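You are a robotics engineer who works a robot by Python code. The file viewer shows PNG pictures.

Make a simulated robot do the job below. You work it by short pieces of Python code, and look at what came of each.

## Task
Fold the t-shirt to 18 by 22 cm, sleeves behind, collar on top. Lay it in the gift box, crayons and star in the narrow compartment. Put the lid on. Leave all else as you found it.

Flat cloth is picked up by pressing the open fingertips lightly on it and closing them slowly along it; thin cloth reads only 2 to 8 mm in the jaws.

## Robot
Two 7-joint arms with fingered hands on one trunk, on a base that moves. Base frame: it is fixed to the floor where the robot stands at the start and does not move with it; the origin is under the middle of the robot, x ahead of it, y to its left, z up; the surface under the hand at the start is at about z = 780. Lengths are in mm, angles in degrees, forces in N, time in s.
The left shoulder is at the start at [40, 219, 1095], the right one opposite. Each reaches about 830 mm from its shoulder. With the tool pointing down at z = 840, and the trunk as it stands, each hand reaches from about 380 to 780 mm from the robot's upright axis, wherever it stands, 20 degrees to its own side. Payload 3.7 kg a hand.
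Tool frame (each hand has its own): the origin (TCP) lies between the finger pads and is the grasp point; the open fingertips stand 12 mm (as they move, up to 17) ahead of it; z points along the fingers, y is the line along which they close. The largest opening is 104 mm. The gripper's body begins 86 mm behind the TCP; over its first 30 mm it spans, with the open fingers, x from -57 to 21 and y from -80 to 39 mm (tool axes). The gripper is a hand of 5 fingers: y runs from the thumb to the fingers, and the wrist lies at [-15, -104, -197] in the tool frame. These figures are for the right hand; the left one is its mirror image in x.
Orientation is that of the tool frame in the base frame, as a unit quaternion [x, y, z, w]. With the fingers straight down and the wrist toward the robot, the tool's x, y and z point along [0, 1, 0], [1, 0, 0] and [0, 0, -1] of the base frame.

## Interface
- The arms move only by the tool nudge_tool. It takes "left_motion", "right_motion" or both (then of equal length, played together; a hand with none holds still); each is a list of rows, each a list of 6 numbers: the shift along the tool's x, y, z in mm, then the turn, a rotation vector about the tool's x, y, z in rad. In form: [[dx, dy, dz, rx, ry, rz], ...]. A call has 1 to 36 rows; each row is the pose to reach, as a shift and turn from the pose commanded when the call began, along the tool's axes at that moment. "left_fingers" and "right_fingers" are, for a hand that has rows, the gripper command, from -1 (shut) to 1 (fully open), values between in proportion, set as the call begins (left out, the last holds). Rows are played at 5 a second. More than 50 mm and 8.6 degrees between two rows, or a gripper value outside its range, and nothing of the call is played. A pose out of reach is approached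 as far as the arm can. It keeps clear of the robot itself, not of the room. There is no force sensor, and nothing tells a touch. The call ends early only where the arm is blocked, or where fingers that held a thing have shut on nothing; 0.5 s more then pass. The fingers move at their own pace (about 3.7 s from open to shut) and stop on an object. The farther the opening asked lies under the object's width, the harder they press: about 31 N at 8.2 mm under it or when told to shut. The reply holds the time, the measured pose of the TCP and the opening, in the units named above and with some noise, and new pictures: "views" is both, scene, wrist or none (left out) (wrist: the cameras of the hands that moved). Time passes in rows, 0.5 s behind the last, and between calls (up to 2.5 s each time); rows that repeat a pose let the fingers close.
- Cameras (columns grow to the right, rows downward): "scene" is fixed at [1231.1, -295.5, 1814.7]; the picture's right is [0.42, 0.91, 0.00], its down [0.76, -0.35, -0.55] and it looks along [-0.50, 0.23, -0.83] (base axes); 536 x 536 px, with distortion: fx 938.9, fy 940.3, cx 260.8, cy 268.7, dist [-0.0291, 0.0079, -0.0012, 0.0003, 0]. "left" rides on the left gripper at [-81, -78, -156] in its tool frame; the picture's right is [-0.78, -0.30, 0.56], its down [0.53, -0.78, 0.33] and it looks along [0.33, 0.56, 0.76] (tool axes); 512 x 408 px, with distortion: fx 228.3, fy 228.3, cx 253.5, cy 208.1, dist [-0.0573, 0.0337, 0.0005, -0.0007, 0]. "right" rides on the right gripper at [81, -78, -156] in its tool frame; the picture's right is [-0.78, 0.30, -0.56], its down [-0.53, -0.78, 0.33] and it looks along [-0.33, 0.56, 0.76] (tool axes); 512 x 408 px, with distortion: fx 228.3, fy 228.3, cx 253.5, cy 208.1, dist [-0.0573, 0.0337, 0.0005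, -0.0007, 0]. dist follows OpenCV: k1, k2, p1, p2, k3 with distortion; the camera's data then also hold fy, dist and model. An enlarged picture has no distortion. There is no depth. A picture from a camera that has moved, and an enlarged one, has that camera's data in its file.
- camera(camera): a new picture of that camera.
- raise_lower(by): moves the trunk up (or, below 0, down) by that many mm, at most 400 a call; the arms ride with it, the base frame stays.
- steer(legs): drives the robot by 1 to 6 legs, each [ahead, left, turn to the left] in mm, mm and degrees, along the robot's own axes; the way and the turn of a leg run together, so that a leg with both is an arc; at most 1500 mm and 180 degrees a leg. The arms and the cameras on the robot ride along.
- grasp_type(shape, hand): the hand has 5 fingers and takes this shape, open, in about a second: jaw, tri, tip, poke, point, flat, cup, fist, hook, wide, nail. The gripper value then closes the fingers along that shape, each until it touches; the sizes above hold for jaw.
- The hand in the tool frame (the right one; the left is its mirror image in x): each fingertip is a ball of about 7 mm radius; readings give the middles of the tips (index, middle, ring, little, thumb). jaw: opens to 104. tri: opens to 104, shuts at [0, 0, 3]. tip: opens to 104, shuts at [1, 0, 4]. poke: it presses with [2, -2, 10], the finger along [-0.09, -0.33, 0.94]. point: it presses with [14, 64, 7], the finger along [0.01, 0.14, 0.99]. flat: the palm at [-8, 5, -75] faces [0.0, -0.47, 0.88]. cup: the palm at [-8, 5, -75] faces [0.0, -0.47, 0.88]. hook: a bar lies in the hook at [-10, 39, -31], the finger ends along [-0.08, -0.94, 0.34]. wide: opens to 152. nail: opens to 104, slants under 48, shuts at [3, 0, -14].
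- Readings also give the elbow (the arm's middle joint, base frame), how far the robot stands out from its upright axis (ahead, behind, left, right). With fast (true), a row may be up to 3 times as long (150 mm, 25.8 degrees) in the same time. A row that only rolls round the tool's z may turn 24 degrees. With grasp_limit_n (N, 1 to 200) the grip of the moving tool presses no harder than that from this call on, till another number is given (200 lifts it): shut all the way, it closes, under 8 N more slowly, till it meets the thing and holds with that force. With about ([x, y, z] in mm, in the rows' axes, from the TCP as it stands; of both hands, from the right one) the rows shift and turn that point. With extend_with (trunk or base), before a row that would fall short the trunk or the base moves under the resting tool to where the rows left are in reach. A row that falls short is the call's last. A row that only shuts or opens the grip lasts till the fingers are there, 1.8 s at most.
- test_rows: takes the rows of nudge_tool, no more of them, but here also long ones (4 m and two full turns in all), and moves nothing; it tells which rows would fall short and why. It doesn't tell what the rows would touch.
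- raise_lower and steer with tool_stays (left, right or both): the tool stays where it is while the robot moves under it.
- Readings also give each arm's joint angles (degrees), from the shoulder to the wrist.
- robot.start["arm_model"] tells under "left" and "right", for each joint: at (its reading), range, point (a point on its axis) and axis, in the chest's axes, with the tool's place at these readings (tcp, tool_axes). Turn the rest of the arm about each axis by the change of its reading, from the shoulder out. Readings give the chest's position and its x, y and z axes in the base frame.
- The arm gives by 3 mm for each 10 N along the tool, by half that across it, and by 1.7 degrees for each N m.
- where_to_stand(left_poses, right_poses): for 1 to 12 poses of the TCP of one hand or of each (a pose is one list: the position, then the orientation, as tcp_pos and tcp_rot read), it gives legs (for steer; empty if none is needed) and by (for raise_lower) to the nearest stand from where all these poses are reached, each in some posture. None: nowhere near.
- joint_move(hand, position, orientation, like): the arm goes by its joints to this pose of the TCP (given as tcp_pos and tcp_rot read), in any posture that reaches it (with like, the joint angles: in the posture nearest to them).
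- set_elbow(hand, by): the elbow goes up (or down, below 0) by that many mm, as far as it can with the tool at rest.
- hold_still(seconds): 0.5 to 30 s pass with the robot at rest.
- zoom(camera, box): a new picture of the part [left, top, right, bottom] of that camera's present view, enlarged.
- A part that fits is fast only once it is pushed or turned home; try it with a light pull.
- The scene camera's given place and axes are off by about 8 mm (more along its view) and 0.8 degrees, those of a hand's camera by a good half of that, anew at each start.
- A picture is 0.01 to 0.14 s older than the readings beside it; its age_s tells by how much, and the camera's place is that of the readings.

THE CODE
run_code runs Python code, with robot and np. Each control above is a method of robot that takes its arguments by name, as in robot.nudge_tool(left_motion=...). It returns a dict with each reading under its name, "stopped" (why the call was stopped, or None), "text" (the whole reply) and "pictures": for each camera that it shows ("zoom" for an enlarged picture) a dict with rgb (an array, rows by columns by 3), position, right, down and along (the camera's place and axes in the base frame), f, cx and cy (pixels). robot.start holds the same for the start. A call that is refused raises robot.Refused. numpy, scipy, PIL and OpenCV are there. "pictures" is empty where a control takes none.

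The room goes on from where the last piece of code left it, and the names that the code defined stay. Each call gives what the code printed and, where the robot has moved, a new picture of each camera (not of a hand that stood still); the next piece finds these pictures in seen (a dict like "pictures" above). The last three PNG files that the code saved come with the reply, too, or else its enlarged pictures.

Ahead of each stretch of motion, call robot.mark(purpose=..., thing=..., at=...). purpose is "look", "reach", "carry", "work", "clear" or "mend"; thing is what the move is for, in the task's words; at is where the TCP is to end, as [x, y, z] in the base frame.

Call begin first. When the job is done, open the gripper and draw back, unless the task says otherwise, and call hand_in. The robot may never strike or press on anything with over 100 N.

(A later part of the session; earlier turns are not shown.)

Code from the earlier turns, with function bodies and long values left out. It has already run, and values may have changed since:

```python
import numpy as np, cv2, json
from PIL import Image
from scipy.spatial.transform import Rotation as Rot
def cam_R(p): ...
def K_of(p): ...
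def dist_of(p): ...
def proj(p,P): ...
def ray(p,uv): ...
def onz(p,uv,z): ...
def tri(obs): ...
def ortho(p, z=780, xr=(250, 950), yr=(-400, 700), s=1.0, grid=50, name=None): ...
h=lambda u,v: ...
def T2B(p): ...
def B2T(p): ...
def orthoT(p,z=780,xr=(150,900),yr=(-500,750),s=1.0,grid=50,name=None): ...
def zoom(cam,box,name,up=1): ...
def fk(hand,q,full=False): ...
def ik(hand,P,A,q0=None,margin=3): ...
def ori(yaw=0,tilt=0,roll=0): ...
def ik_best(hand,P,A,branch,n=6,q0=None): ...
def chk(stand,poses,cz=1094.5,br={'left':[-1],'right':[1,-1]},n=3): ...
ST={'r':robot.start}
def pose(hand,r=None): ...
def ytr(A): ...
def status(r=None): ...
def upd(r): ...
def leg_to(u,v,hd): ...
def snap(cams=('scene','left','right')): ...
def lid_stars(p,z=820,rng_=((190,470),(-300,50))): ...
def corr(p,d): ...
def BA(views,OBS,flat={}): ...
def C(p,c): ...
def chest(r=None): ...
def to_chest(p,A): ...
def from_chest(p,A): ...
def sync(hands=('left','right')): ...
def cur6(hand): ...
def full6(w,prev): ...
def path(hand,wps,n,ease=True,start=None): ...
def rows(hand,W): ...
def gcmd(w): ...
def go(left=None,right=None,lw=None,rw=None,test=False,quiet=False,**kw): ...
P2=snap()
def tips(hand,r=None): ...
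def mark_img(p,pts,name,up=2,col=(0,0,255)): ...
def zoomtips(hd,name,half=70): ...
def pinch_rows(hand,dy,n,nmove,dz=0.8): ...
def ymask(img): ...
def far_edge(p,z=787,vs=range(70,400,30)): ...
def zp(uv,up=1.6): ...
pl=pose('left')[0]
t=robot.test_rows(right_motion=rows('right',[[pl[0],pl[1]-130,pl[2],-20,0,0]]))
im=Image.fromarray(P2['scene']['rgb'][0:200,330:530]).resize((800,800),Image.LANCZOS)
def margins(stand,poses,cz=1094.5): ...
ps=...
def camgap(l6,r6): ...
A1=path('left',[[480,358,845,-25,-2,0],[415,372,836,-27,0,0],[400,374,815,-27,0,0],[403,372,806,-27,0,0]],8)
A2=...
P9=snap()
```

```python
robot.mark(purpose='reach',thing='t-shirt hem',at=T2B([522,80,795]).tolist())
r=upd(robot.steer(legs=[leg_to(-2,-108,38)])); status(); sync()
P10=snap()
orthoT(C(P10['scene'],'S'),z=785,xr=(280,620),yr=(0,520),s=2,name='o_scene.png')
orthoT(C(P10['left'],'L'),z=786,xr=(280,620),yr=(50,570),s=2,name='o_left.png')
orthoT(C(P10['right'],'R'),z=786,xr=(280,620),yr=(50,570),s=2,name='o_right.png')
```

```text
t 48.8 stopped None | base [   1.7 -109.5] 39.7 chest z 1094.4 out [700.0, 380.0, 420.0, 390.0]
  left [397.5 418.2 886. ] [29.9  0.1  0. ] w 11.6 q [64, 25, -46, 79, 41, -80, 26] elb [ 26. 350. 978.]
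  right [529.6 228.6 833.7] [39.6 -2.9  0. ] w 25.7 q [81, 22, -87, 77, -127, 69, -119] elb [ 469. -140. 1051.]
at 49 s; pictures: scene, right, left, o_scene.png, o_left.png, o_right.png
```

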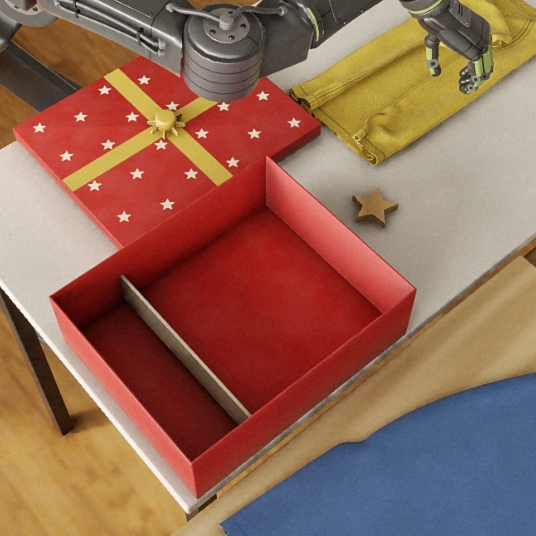

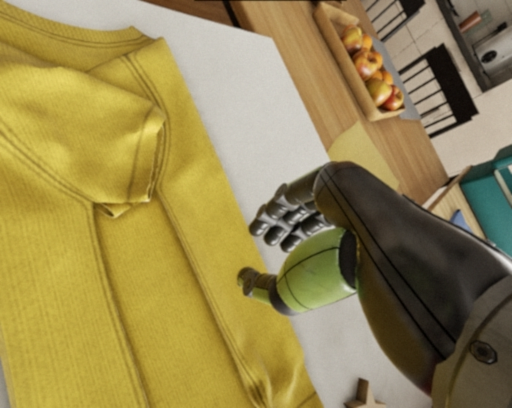

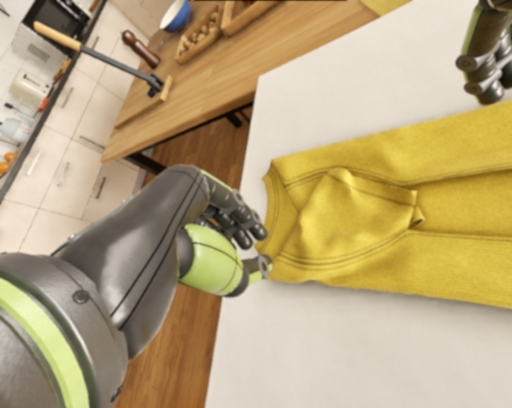

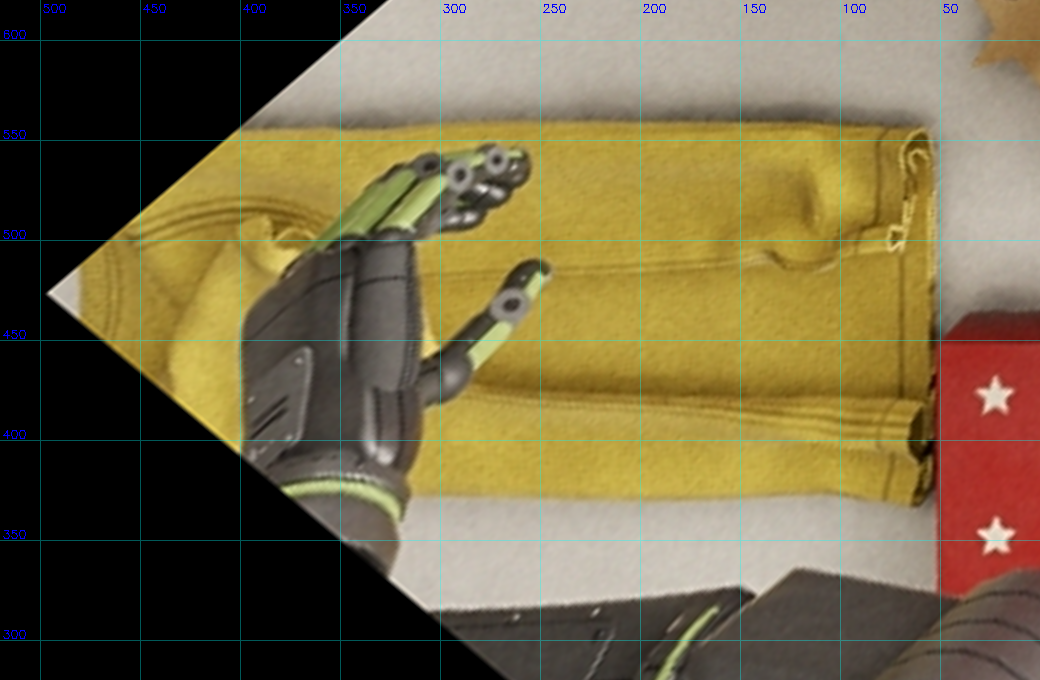

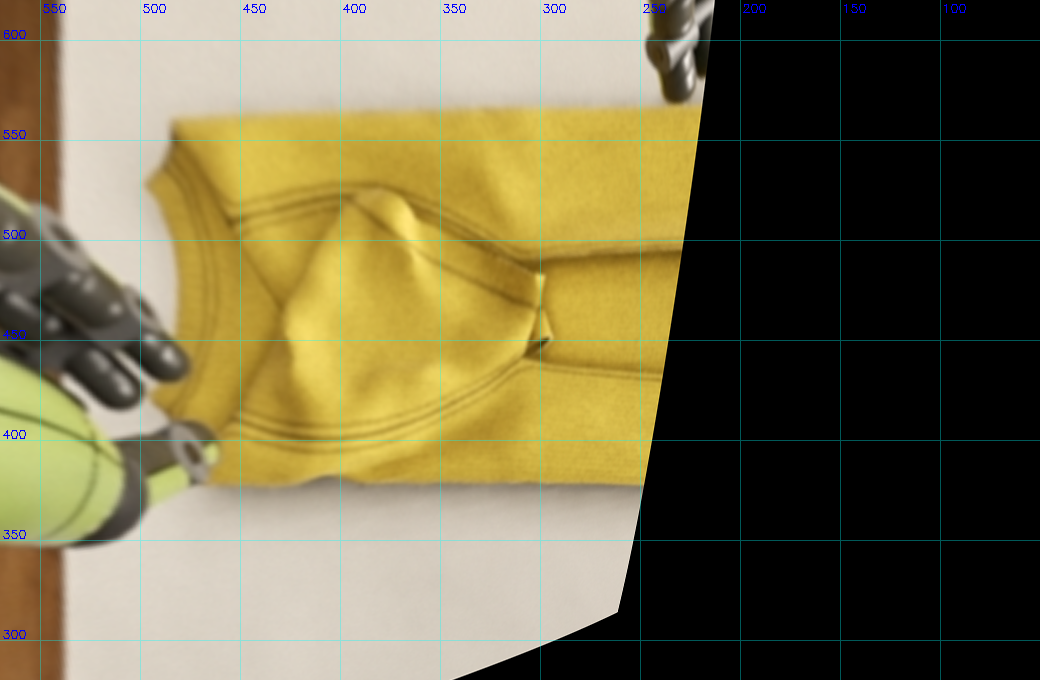

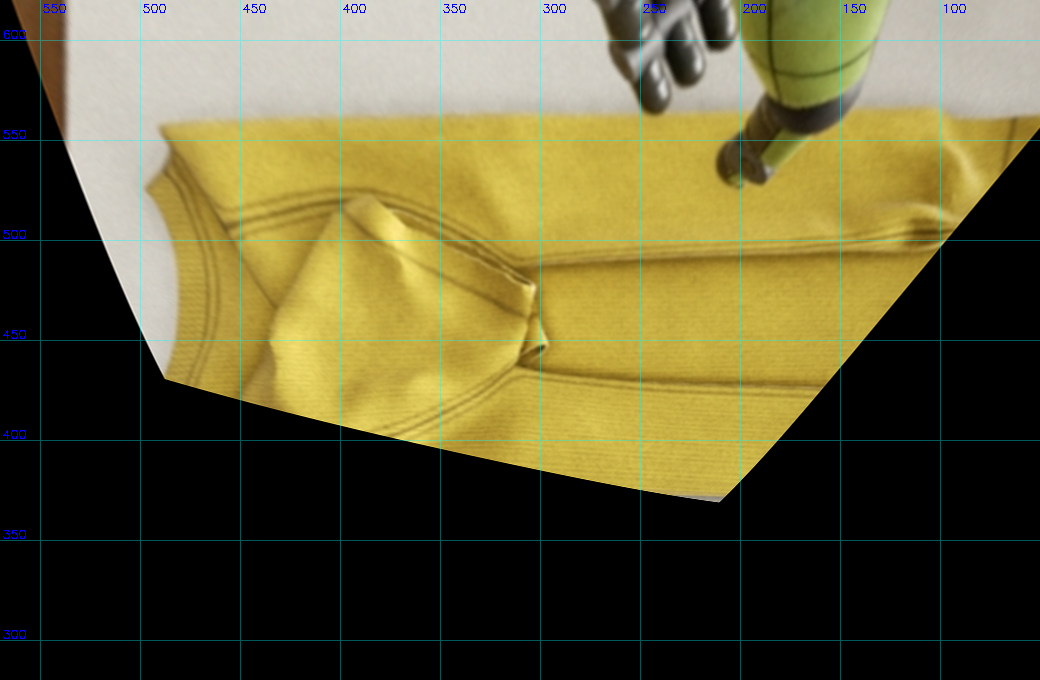

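```python
Lw=path('left',[[400,250,880,40,2,0],[406,110,850,48,3,0],[407,80,822,50,4,0]],14)
Rw=path('right',[[530,170,840,48,0,0],[528,105,838,58,3,0],[528,83,822,62,4,0]],14)
print([camgap(a,b) for a,b in zip(Lw[-4:],Rw[-4:])])
Lp=[[407,79,791,50,4,0],[416,90,791,50,4,0],[416,130,835,50,0,0],[416,200,850,50,-8,0],[416,220,815,50,-15,0],[416,280,815,50,-8,0]]
Rp=[[528,82,791,62,4,0],[535,95,791,62,4,0],[535,135,835,62,0,0],[535,205,850,62,-8,0],[535,225,815,62,-15,0],[535,285,815,62,-8,0]]
t=go(list(Lw)+Lp,list(Rw)+Rp,test=True)
```

```text
[{'cc': 38, 'cb': 31, 'cw': 9, 'ww': 70}, {'cc': 45, 'cb': 34, 'cw': 7, 'ww': 66}, {'cc': 49, 'cb': 37, 'cw': 8, 'ww': 64}, {'cc': 53, 'cb': 41, 'cw': 12, 'ww': 65}]
every row is in reach
left fingertips at the last pose, as now bent (base frame): [[339.0, 388.0, 809.0], [324.0, 395.0, 809.0], [309.0, 404.0, 813.0], [297.0, 412.0, 825.0], [323.0, 368.0, 814.0]]
right fingertips at the last pose, as now bent (base frame): [[440.0, 436.0, 808.0], [457.0, 432.0, 808.0], [473.0, 430.0, 812.0], [489.0, 429.0, 824.0], [437.0, 395.0, 815.0]]
at 49 s; pictures: scene
```

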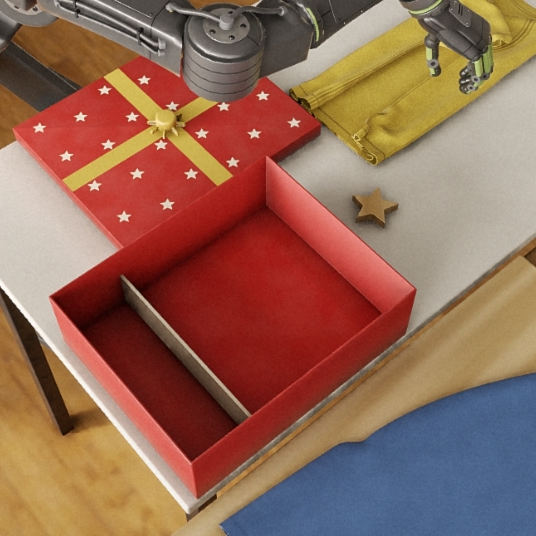

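```python
Lw=path('left',[[400,250,880,40,2,-2],[406,110,850,48,3,-4],[407,80,822,50,4,-4]],14)
Rw=path('right',[[530,170,840,48,0,3],[528,105,838,58,3,5],[528,83,822,62,4,5]],14)
print([camgap(a,b)['cw'] for a,b in zip(Lw,Rw)])
t=go(Lw,Rw,test=True)
if 'every row is in reach' in t['text']:
    r=go(Lw,Rw,lw=40,rw=40)
    P11=snap()
    for hd in ['left','right']:
        t=tips(hd); g=t.copy(); g[:,2]=785; print(t.round(1))
        mark_img(C(P11[hd],hd),np.r_[t,g],hd+'_2.png')
```

```text
[117, 110, 101, 91, 81, 71, 61, 52, 43, 36, 32, 29, 31, 33]
every row is in reach
left fingertips at the last pose, as now bent (base frame): [[384.0, 194.0, 819.0], [368.0, 201.0, 818.0], [353.0, 209.0, 821.0], [340.0, 215.0, 832.0], [367.0, 173.0, 818.0]]
right fingertips at the last pose, as now bent (base frame): [[486.0, 240.0, 819.0], [503.0, 237.0, 818.0], [519.0, 234.0, 820.0], [536.0, 230.0, 831.0], [483.0, 199.0, 817.0]]
left meas-cmd [ 1.1 -0.6 -0.3] [-0.1  0.   0.1]
right meas-cmd [ 1.2 -0.4  0. ] [-0.1 -0.1  0.1]
t 52.9 stopped None | base [   1.8 -109.5] 39.7 chest z 1094.5 out [590.0, 380.0, 270.0, 540.0]
  left [408.1  79.4 821.7] [49.9  4.  -3.9] w 40.3 q [67, -2, -85, 99, 26, -106, 101] elb [142. 247. 975.]
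  right [529.2  82.6 822. ] [61.9  3.9  5.1] w 38.6 q [75, 56, -86, 106, -120, 46, -141] elb [ 480. -328. 1047.]
[[430.6  96.3 819.3]
 [417.6 107.4 818.4]
 [405.  118.5 821.9]
 [394.7 129.5 833. ]
 [390.3  57.5 816.4]]
[[535.9 110.1 819.9]
 [551.1 102.  819.4]
 [564.8  94.  820. ]
 [579.8  86.7 831.9]
 [516.   58.4 818.1]]
at 53 s; pictures: scene, right, left, left_2.png, right_2.png
```

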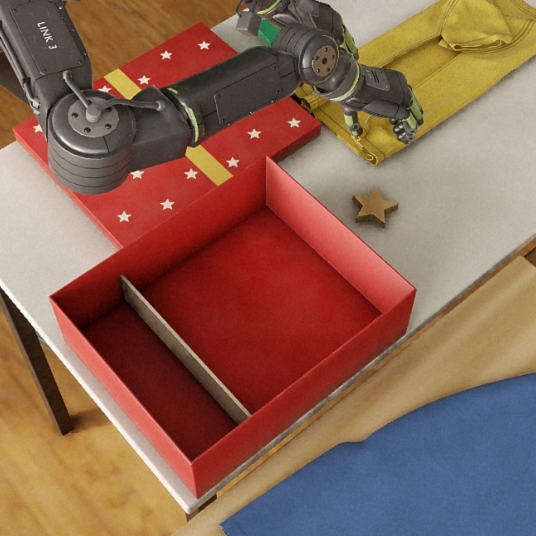

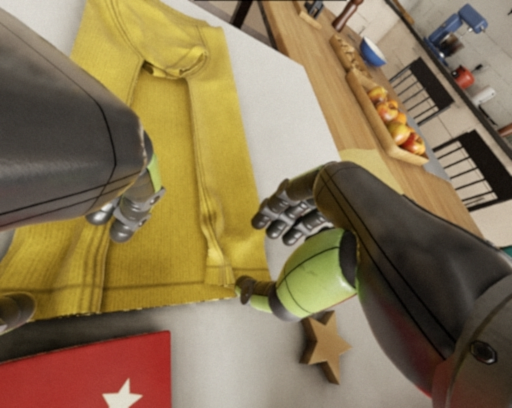

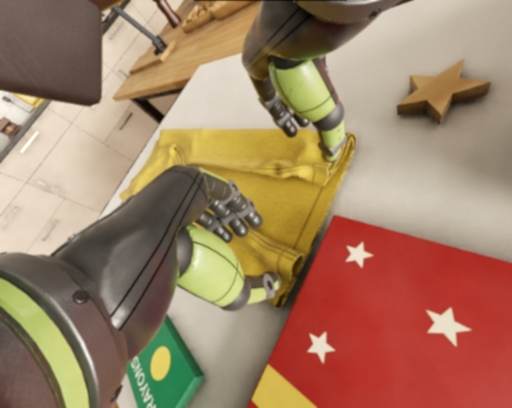

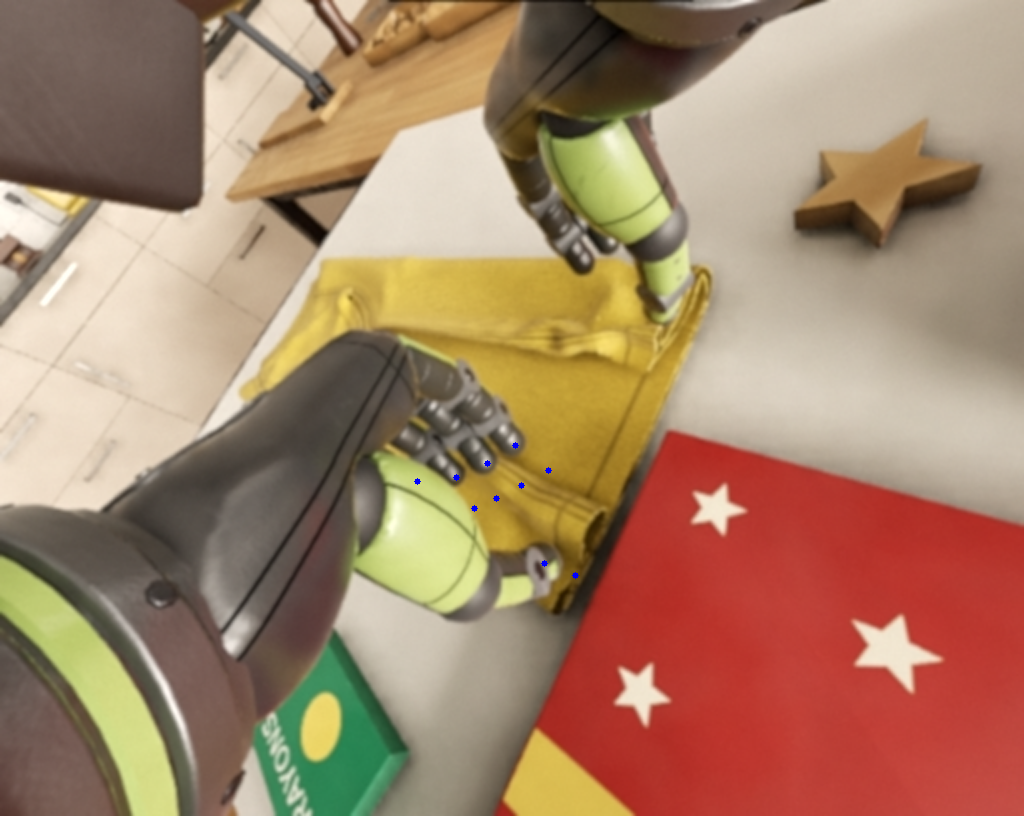

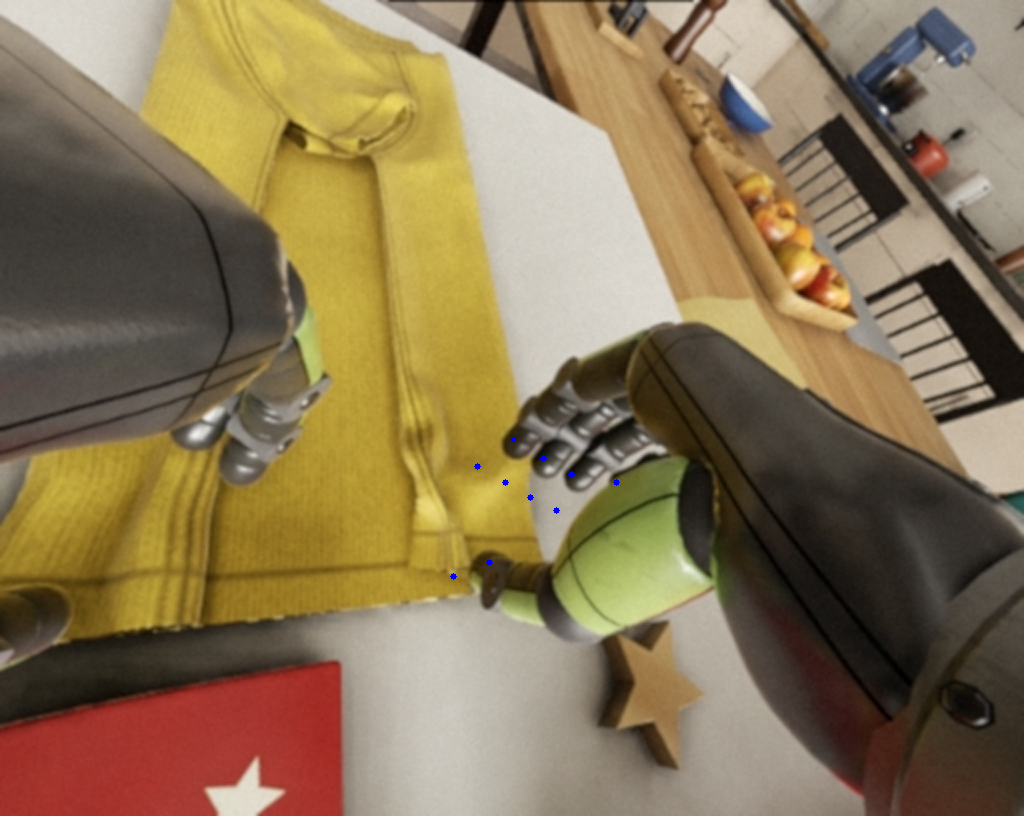

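```python
r=go(path('left',[[407,79,791.5]],5),path('right',[[527,80.5,791.5]],5))
print(tips('left').round(1),tips('right').round(1))
zoomtips('left','zl.png');zoomtips('right','zr.png');
```

```text
left meas-cmd [ 0.2 -0.7  3.3] [-0.  -0.1  0. ]
right meas-cmd [0.8 0.1 3. ] [-0.1  0.   0.1]
t 54.3 stopped None | base [   1.8 -109.5] 39.7 chest z 1094.5 out [590.0, 380.0, 270.0, 540.0]
  left [407.2  78.3 794.8] [50.   3.9 -4. ] w 40.3 q [68, -2, -90, 97, 27, -101, 105] elb [142. 248. 975.]
  right [527.8  80.6 794.5] [61.9  4.   5.1] w 38.9 q [72, 56, -87, 105, -124, 43, -140] elb [ 479. -326. 1035.]
[[429.7  95.3 792.4]
 [416.6 106.3 791.4]
 [404.  117.4 794.9]
 [393.7 128.4 806. ]
 [389.   56.9 789.7]] [[534.5 108.1 792.4]
 [549.7 100.  791.9]
 [563.4  92.  792.6]
 [578.4  84.6 804.4]
 [514.7  56.4 790.6]]
at 54 s; pictures: scene, right, left, zl.png, zr.png
```

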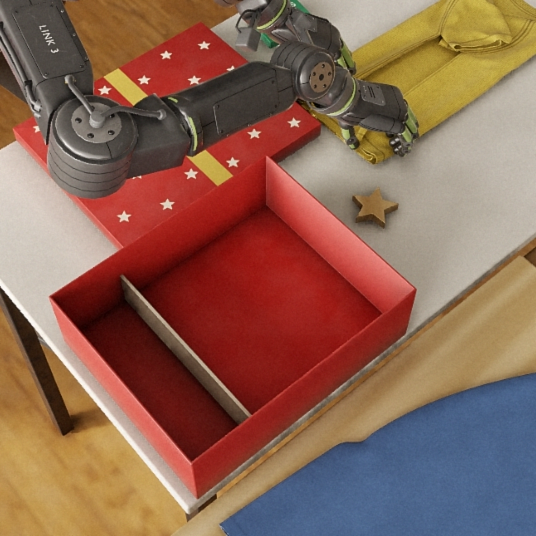

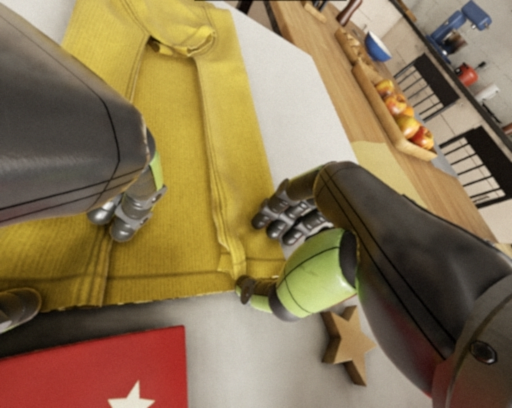

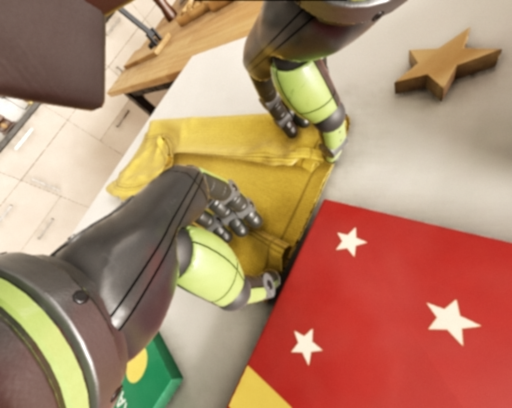

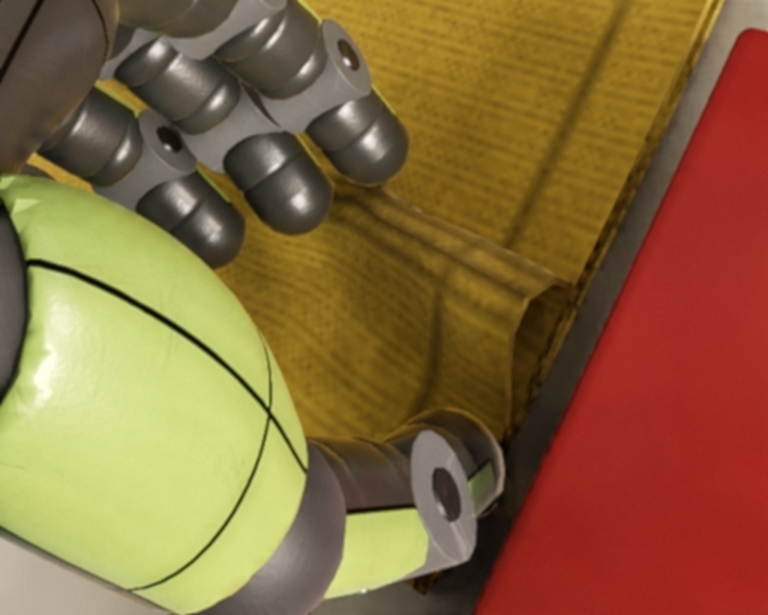

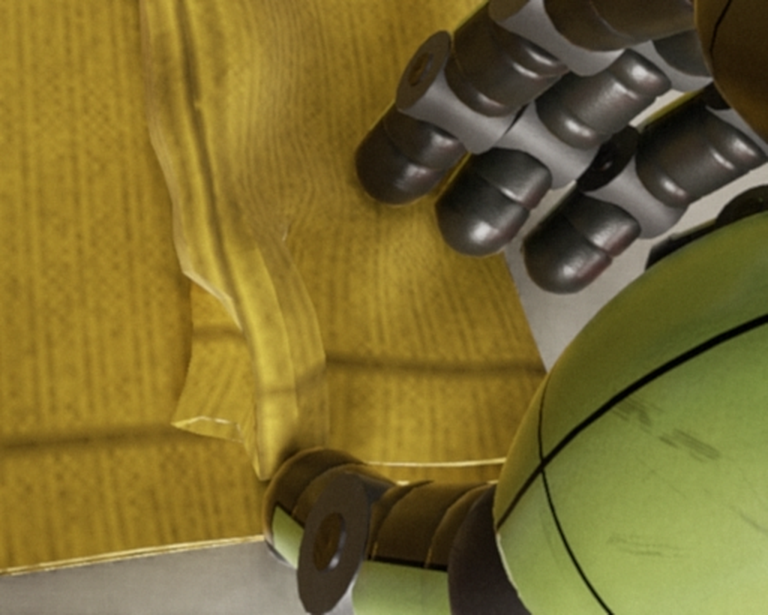

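```python
robot.mark(purpose='work',thing='t-shirt hem',at=T2B([535,455,812]).tolist())
r=go(pinch_rows('left',17,9,7,dz=0.6),pinch_rows('right',17,9,7,dz=0.6),lw=0,rw=0)
print(r['left_fingertips'],r['right_fingertips'])
Lw=path('left',[[417,98,802,50,2,-4],[415,135,830,50,-3,-4]],6,ease=False)
Rw=path('right',[[535,102,802,62,2,5],[535,139,830,62,-3,5]],6,ease=False)
r=go(Lw,Rw)
zoomtips('left','zl.png',130);zoomtips('right','zr.png',130);z=zoom('scene',[270,20,450,200],'zs.png',1.5)
```

```text
left meas-cmd [ 1.5 -0.8  2.7] [-0.   0.   0.1]
right meas-cmd [0.8 0.4 2.3] [-0.1  0.1  0.2]
t 56.6 stopped None | base [   1.8 -109.5] 39.7 chest z 1094.4 out [590.0, 380.0, 270.0, 530.0]
  left [419.4  91.3 794.8] [50.   4.  -3.9] w 0.0 q [68, -1, -90, 95, 28, -99, 103] elb [140. 252. 978.]
  right [535.8  95.9 794.4] [61.9  4.1  5.2] w 0.0 q [72, 53, -87, 101, -123, 43, -142] elb [ 482. -311. 1033.]
[[-6.3, 1.0, 4.2], [11.4, -0.1, 4.3], [28.0, 0.6, 0.5], [42.8, 1.9, -11.5], [-0.1, -12.3, 4.4]] [[5.2, 4.0, 4.1], [-9.7, 2.0, 3.6], [-27.5, -0.1, 0.9], [-43.0, 0.7, -11.2], [-0.6, -10.8, 2.2]]
left meas-cmd [ 1.3 -0.5  0.5] [-0.   0.  -0.1]
right meas-cmd [ 0.7  0.1 -0.7] [-0.1  0.  -0. ]
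t 58.3 stopped None | base [   1.8 -109.5] 39.7 chest z 1093.5 out [620.0, 380.0, 280.0, 490.0]
  left [416.3 134.5 830.5] [50.  -3.  -4.1] w 0.0 q [72, 5, -82, 96, 38, -98, 95] elb [ 124.  285. 1000.]
  right [535.7 139.1 829.3] [61.9 -3.   5. ] w 0.0 q [80, 43, -86, 92, -111, 55, -147] elb [ 490. -251. 1051.]
at 59 s; pictures: scene, right, left, zl.png, zr.png, zs.png
```

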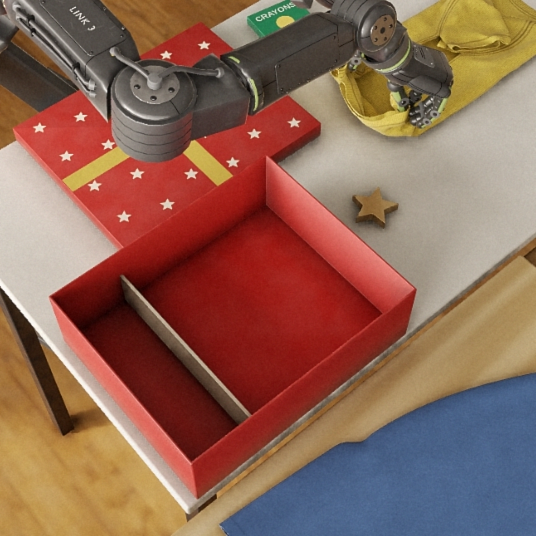

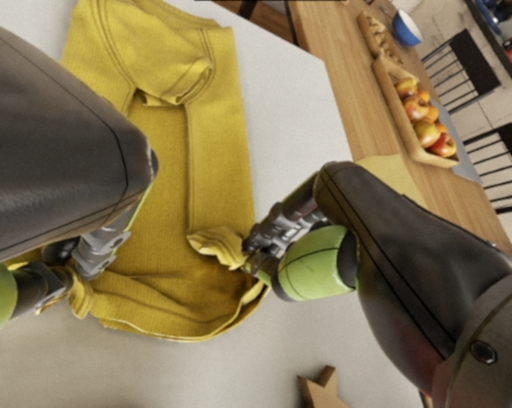

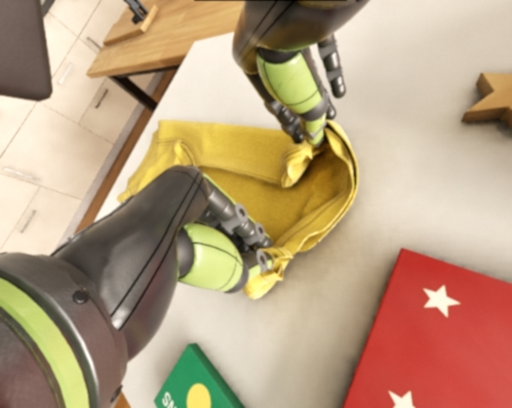

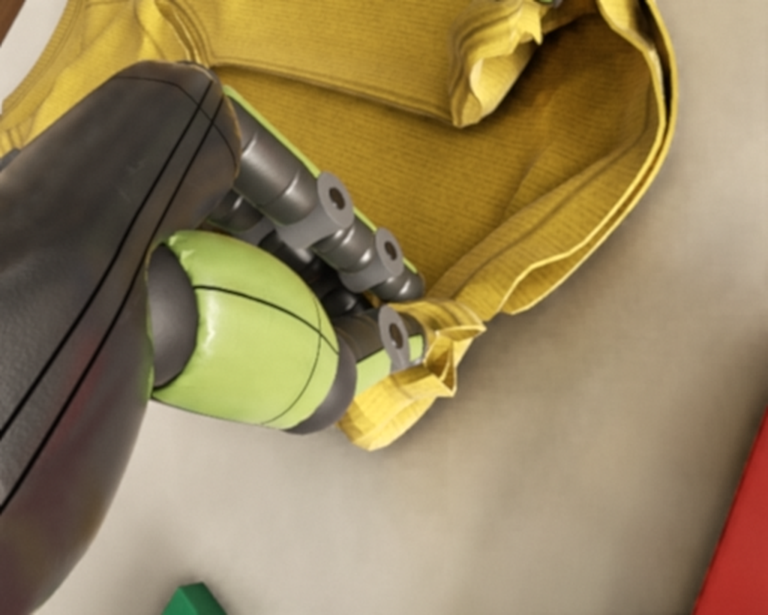

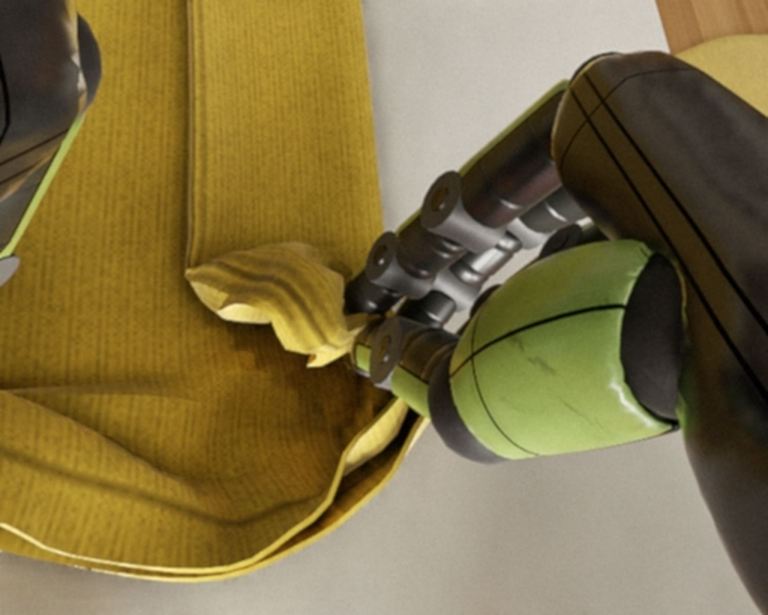

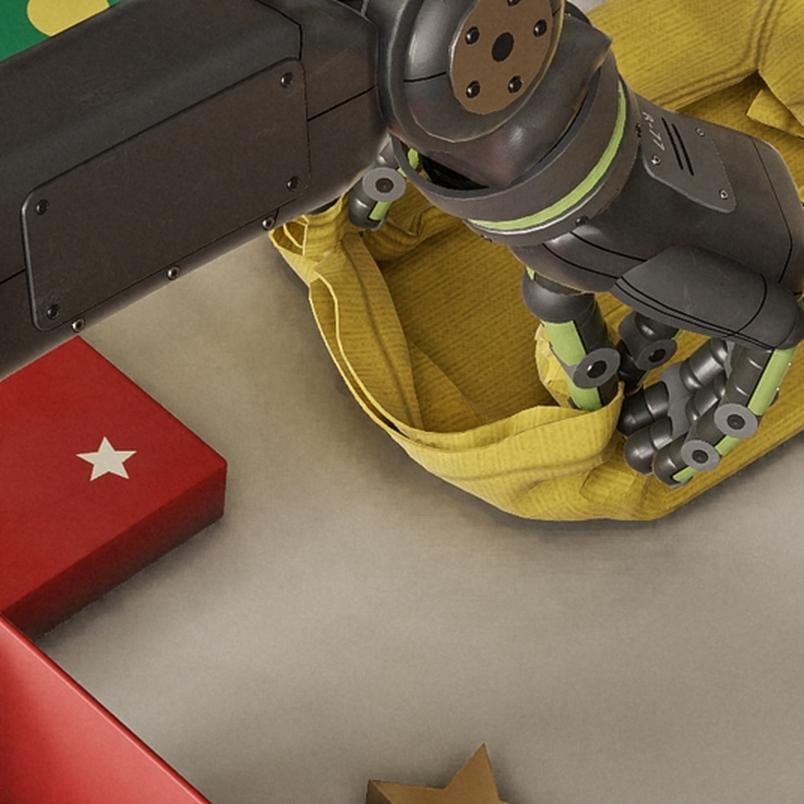

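```python
Lw=path('left',[[408,170,852,52,-5,-4],[400,215,868,55,-8,-4]],7,ease=False)
Rw=path('right',[[546,174,852,62,-5,5],[556,219,868,62,-8,5]],7,ease=False)
t=go(Lw,Rw,test=True)
if 'every row is in reach' in t['text']:
    r=go(Lw,Rw)
    P12=snap()
    orthoT(C(P12['scene'],'S'),z=790,xr=(280,620),yr=(0,520),s=2,name='o_scene.png')
    orthoT(C(P12['right'],'R'),z=786,xr=(280,620),yr=(50,570),s=2,name='o_right.png')
    z=zoom('scene',[320,0,500,180],'zs.png',1.5)
```

```text
every row is in reach
left fingertips at the last pose, as now bent (base frame): [[338.0, 313.0, 864.0], [320.0, 316.0, 863.0], [304.0, 322.0, 866.0], [290.0, 331.0, 877.0], [328.0, 302.0, 867.0]]
right fingertips at the last pose, as now bent (base frame): [[473.0, 362.0, 864.0], [490.0, 357.0, 862.0], [505.0, 351.0, 864.0], [523.0, 350.0, 875.0], [478.0, 349.0, 867.0]]
left meas-cmd [ 1.1 -0.3  0.2] [-0.2  0.   0.3]
right meas-cmd [0.5 0.1 0.3] [0.1 0.2 0.1]
t 63.8 stopped None | base [   1.8 -109.5] 39.7 chest z 1093.6 out [700.0, 380.0, 340.0, 400.0]
  left [401.1 214.7 868.2] [54.8 -8.  -3.7] w 0.0 q [75, 14, -74, 95, 46, -99, 88] elb [  92.  324. 1018.]
  right [556.5 219.1 868.3] [62.1 -7.8  5.1] w 0.0 q [85, 24, -84, 65, -101, 62, -159] elb [ 475. -150. 1072.]
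at 64 s; pictures: scene, right, left, o_scene.png, o_right.png, zs.png
```

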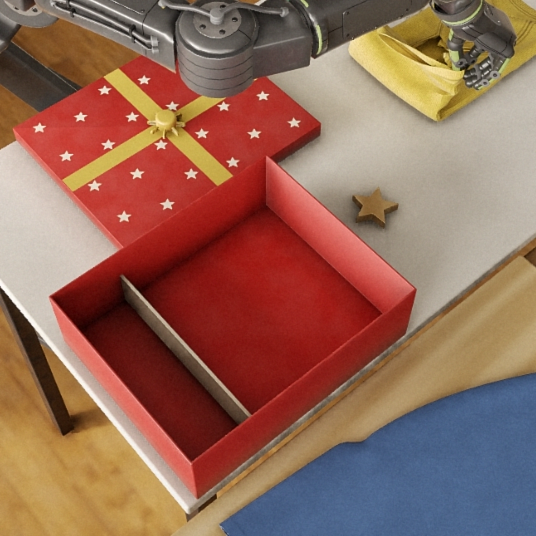

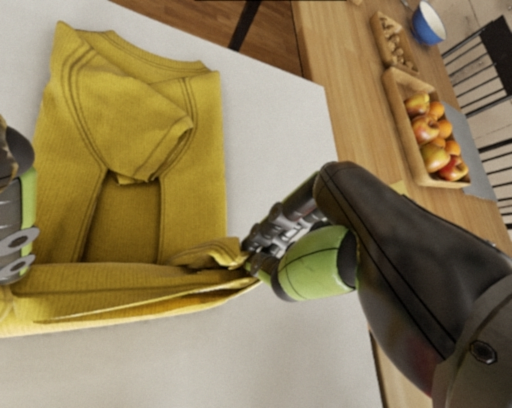

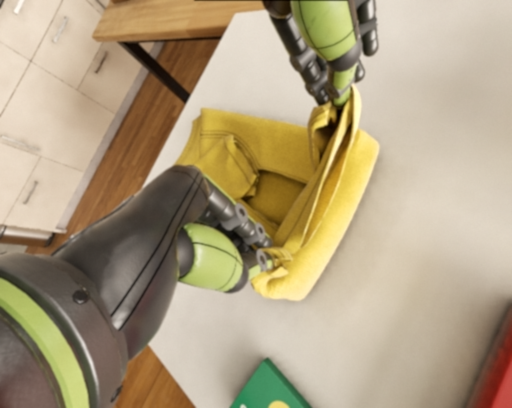

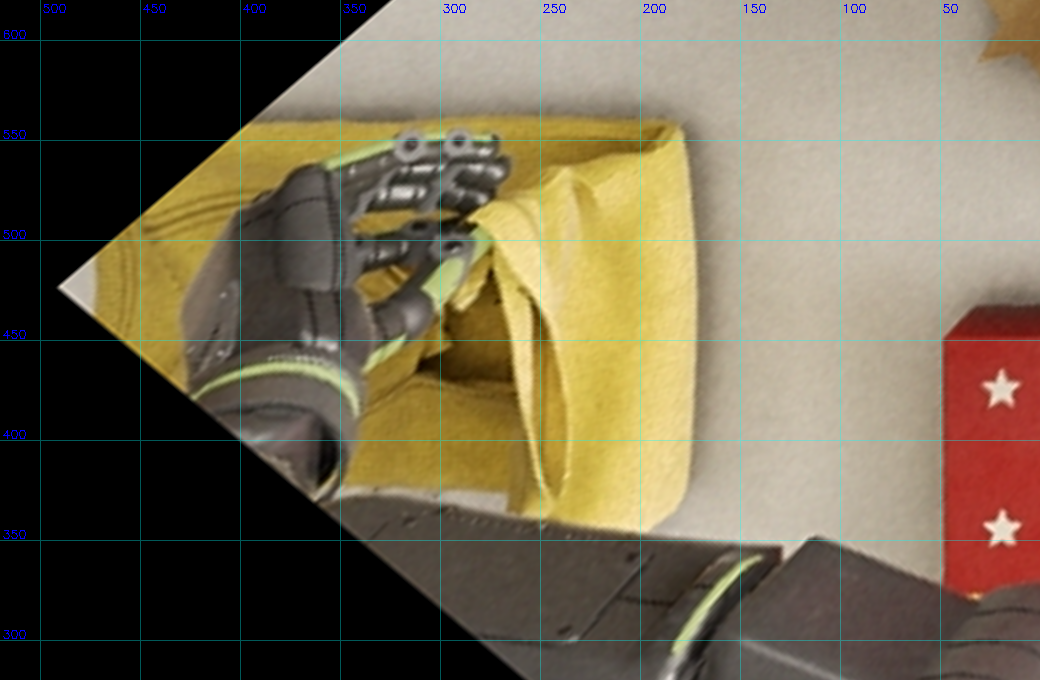

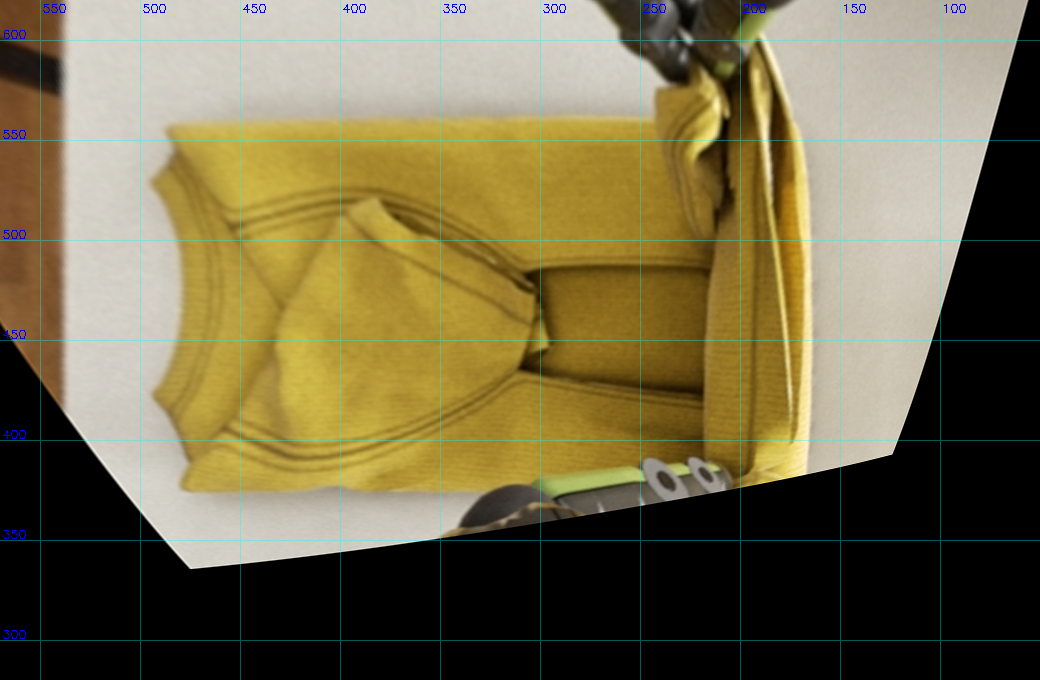

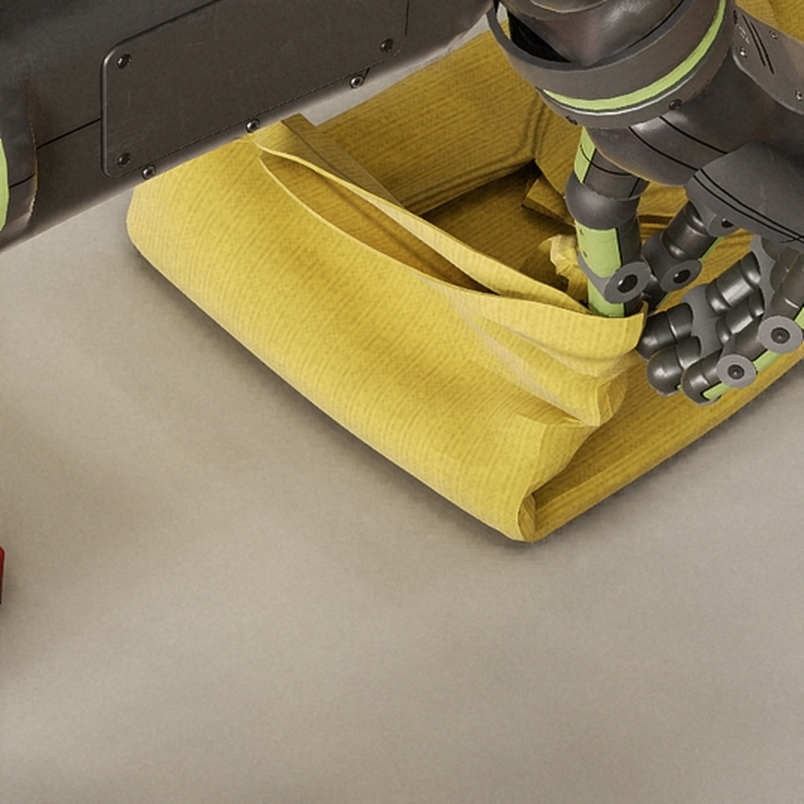

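```python
def base_T():
    b=ST['r']['robot x, y, heading']; bt=B2T([b[0],b[1],0]); return bt[0],bt[1],b[2]-15.3
bu,bv,bh=base_T()
r=upd(robot.steer(legs=[leg_to(bu,bv+195,bh)])); status(); sync()
P13=snap()
orthoT(C(P13['scene'],'S'),z=792,xr=(280,620),yr=(50,570),s=2,name='o_scene.png')
orthoT(C(P13['right'],'R'),z=786,xr=(280,620),yr=(50,570),s=2,name='o_right.png')
orthoT(C(P13['left'],'L'),z=792,xr=(280,620),yr=(50,570),s=2,name='o_left.png')
```

```text
t 66.3 stopped None | base [ 7.3 89. ] 39.4 chest z 1093.9 out [700.0, 380.0, 340.0, 400.0]
  left [404.4 410.7 867.9] [54.5 -8.  -3.6] w 0.0 q [75, 14, -74, 95, 46, -99, 88] elb [  95.  522. 1018.]
  right [560.2 414.8 867.5] [61.9 -7.9  5.1] w 0.0 q [85, 24, -84, 65, -101, 62, -159] elb [ 477.   46. 1072.]
at 66 s; pictures: scene, right, left, o_scene.png, o_right.png, o_left.png
```

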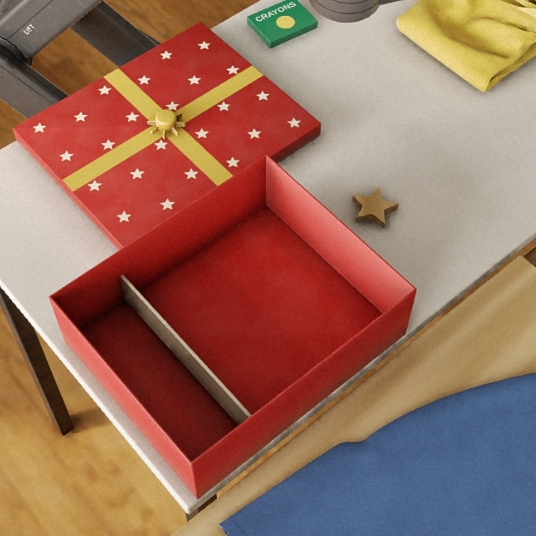

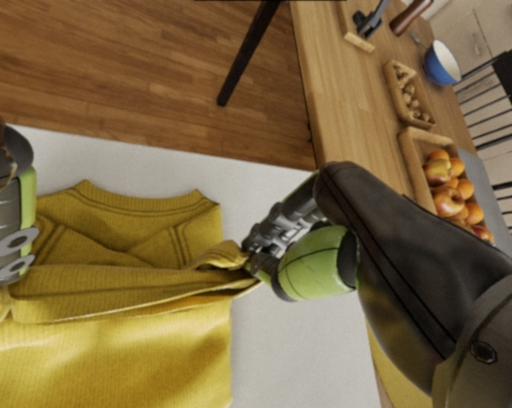

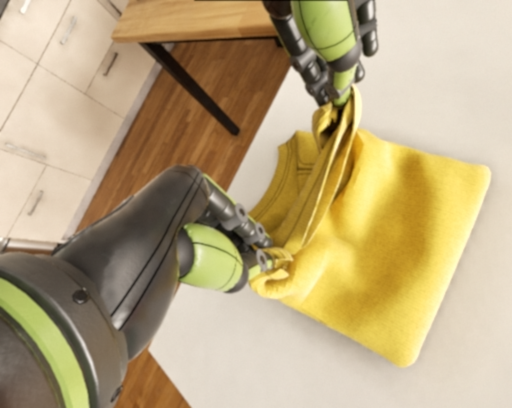

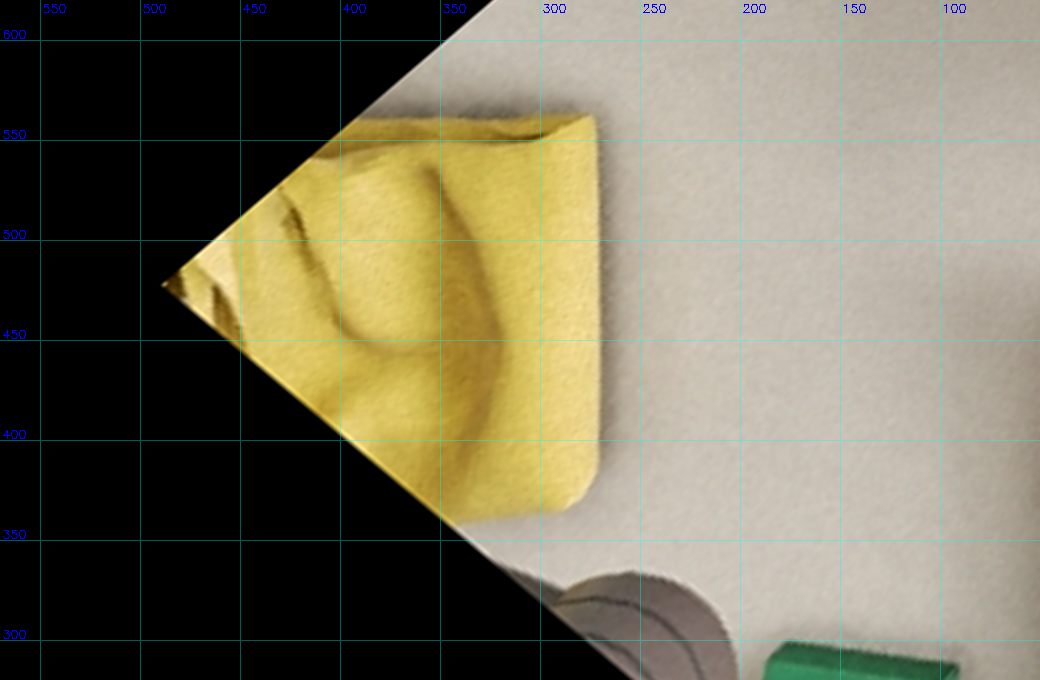

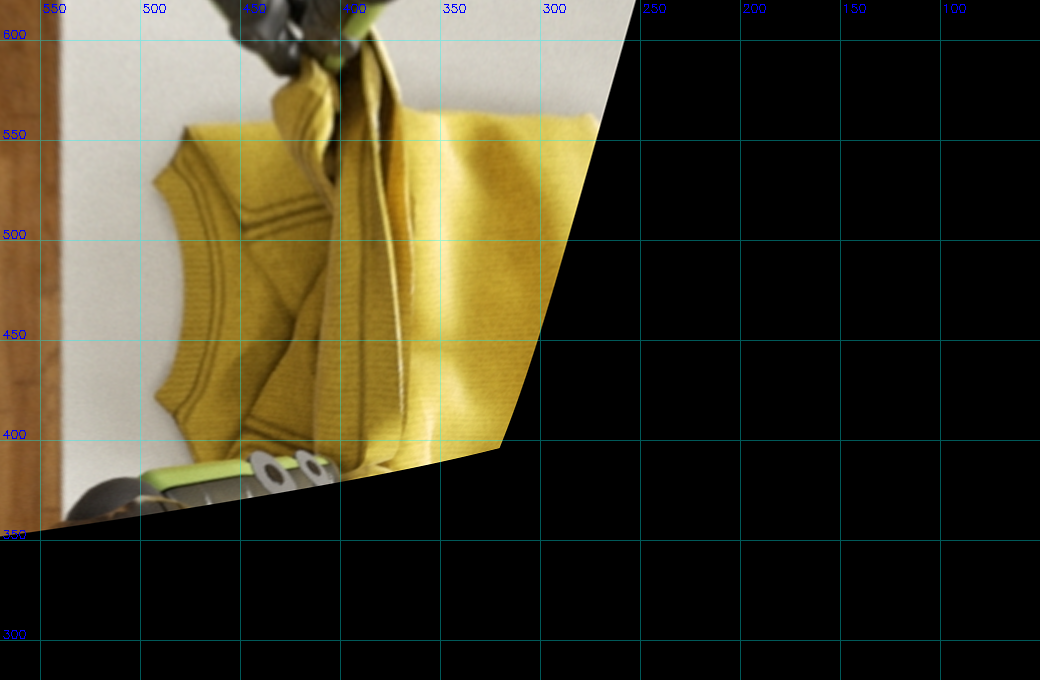

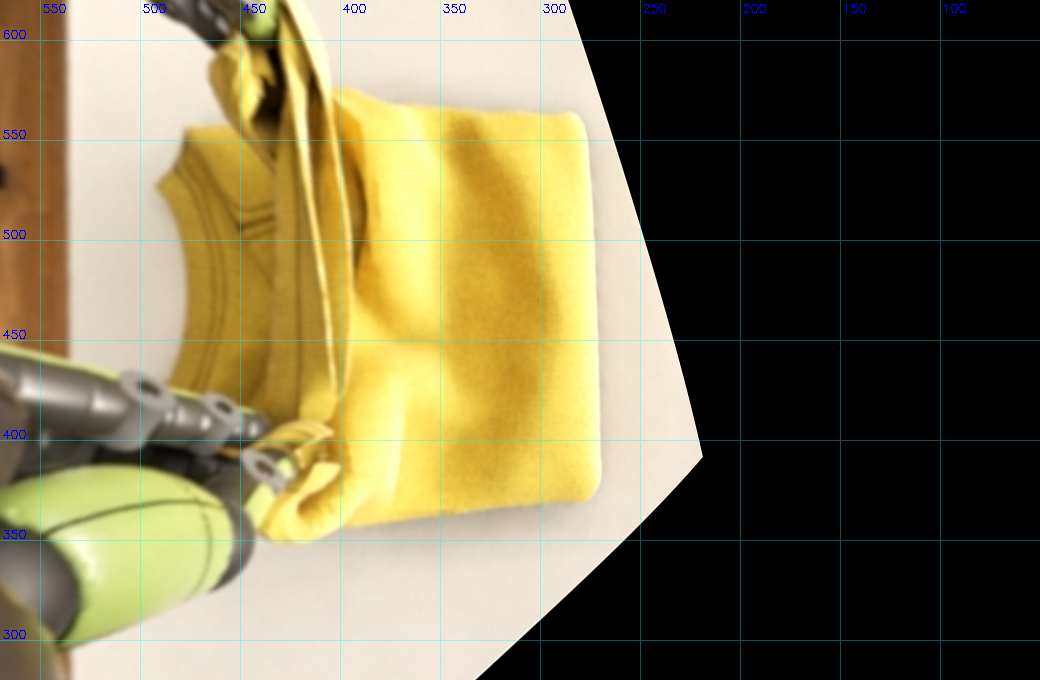

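```python
Lw=path('left',[[404,430,843,56,-12,-4],[404,442,812,58,-16,-4]],6)
Rw=path('right',[[557,434,843,59,-11,5],[553,446,812,56,-14,5]],6)
t=go(list(Lw)+[[404,500,808,58,-8,-4],[404,510,850,55,-4,-4]],list(Rw)+[[548,500,808,52,-6,5],[545,505,850,50,-4,5]],test=True)
if 'every row is in reach' in t['text']:
    r=go(Lw,Rw)
    P14=snap()
    orthoT(C(P14['scene'],'S'),z=792,xr=(280,620),yr=(50,570),s=2,name='o_scene.png')
    zoomtips('left','zl.png',130);zoomtips('right','zr.png',130)
```

```text
every row is in reach
left fingertips at the last pose, as now bent (base frame): [[263.0, 598.0, 846.0], [245.0, 601.0, 845.0], [229.0, 607.0, 848.0], [215.0, 614.0, 859.0], [253.0, 587.0, 848.0]]
right fingertips at the last pose, as now bent (base frame): [[387.0, 636.0, 846.0], [403.0, 627.0, 845.0], [417.0, 619.0, 846.0], [433.0, 613.0, 858.0], [390.0, 622.0, 848.0]]
left meas-cmd [ 0.   0.3 -0.6] [-0.1 -0.1  0.2]
right meas-cmd [-0.4  0.4 -0.6] [-0.1  0.2 -0. ]
t 68.3 stopped None | base [ 7.3 89. ] 39.4 chest z 1093.9 out [720.0, 380.0, 360.0, 340.0]
  left [404.  442.3 811.4] [ 57.9 -16.1  -3.8] w 0.0 q [70, 16, -73, 85, 49, -93, 83] elb [ 82. 523. 992.]
  right [552.6 446.4 811.4] [ 55.9 -13.8   5. ] w 0.0 q [82, 12, -86, 47, -101, 62, -158] elb [ 448.  106. 1051.]
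at 68 s; pictures: scene, right, left, o_scene.png, zl.png, zr.png
```

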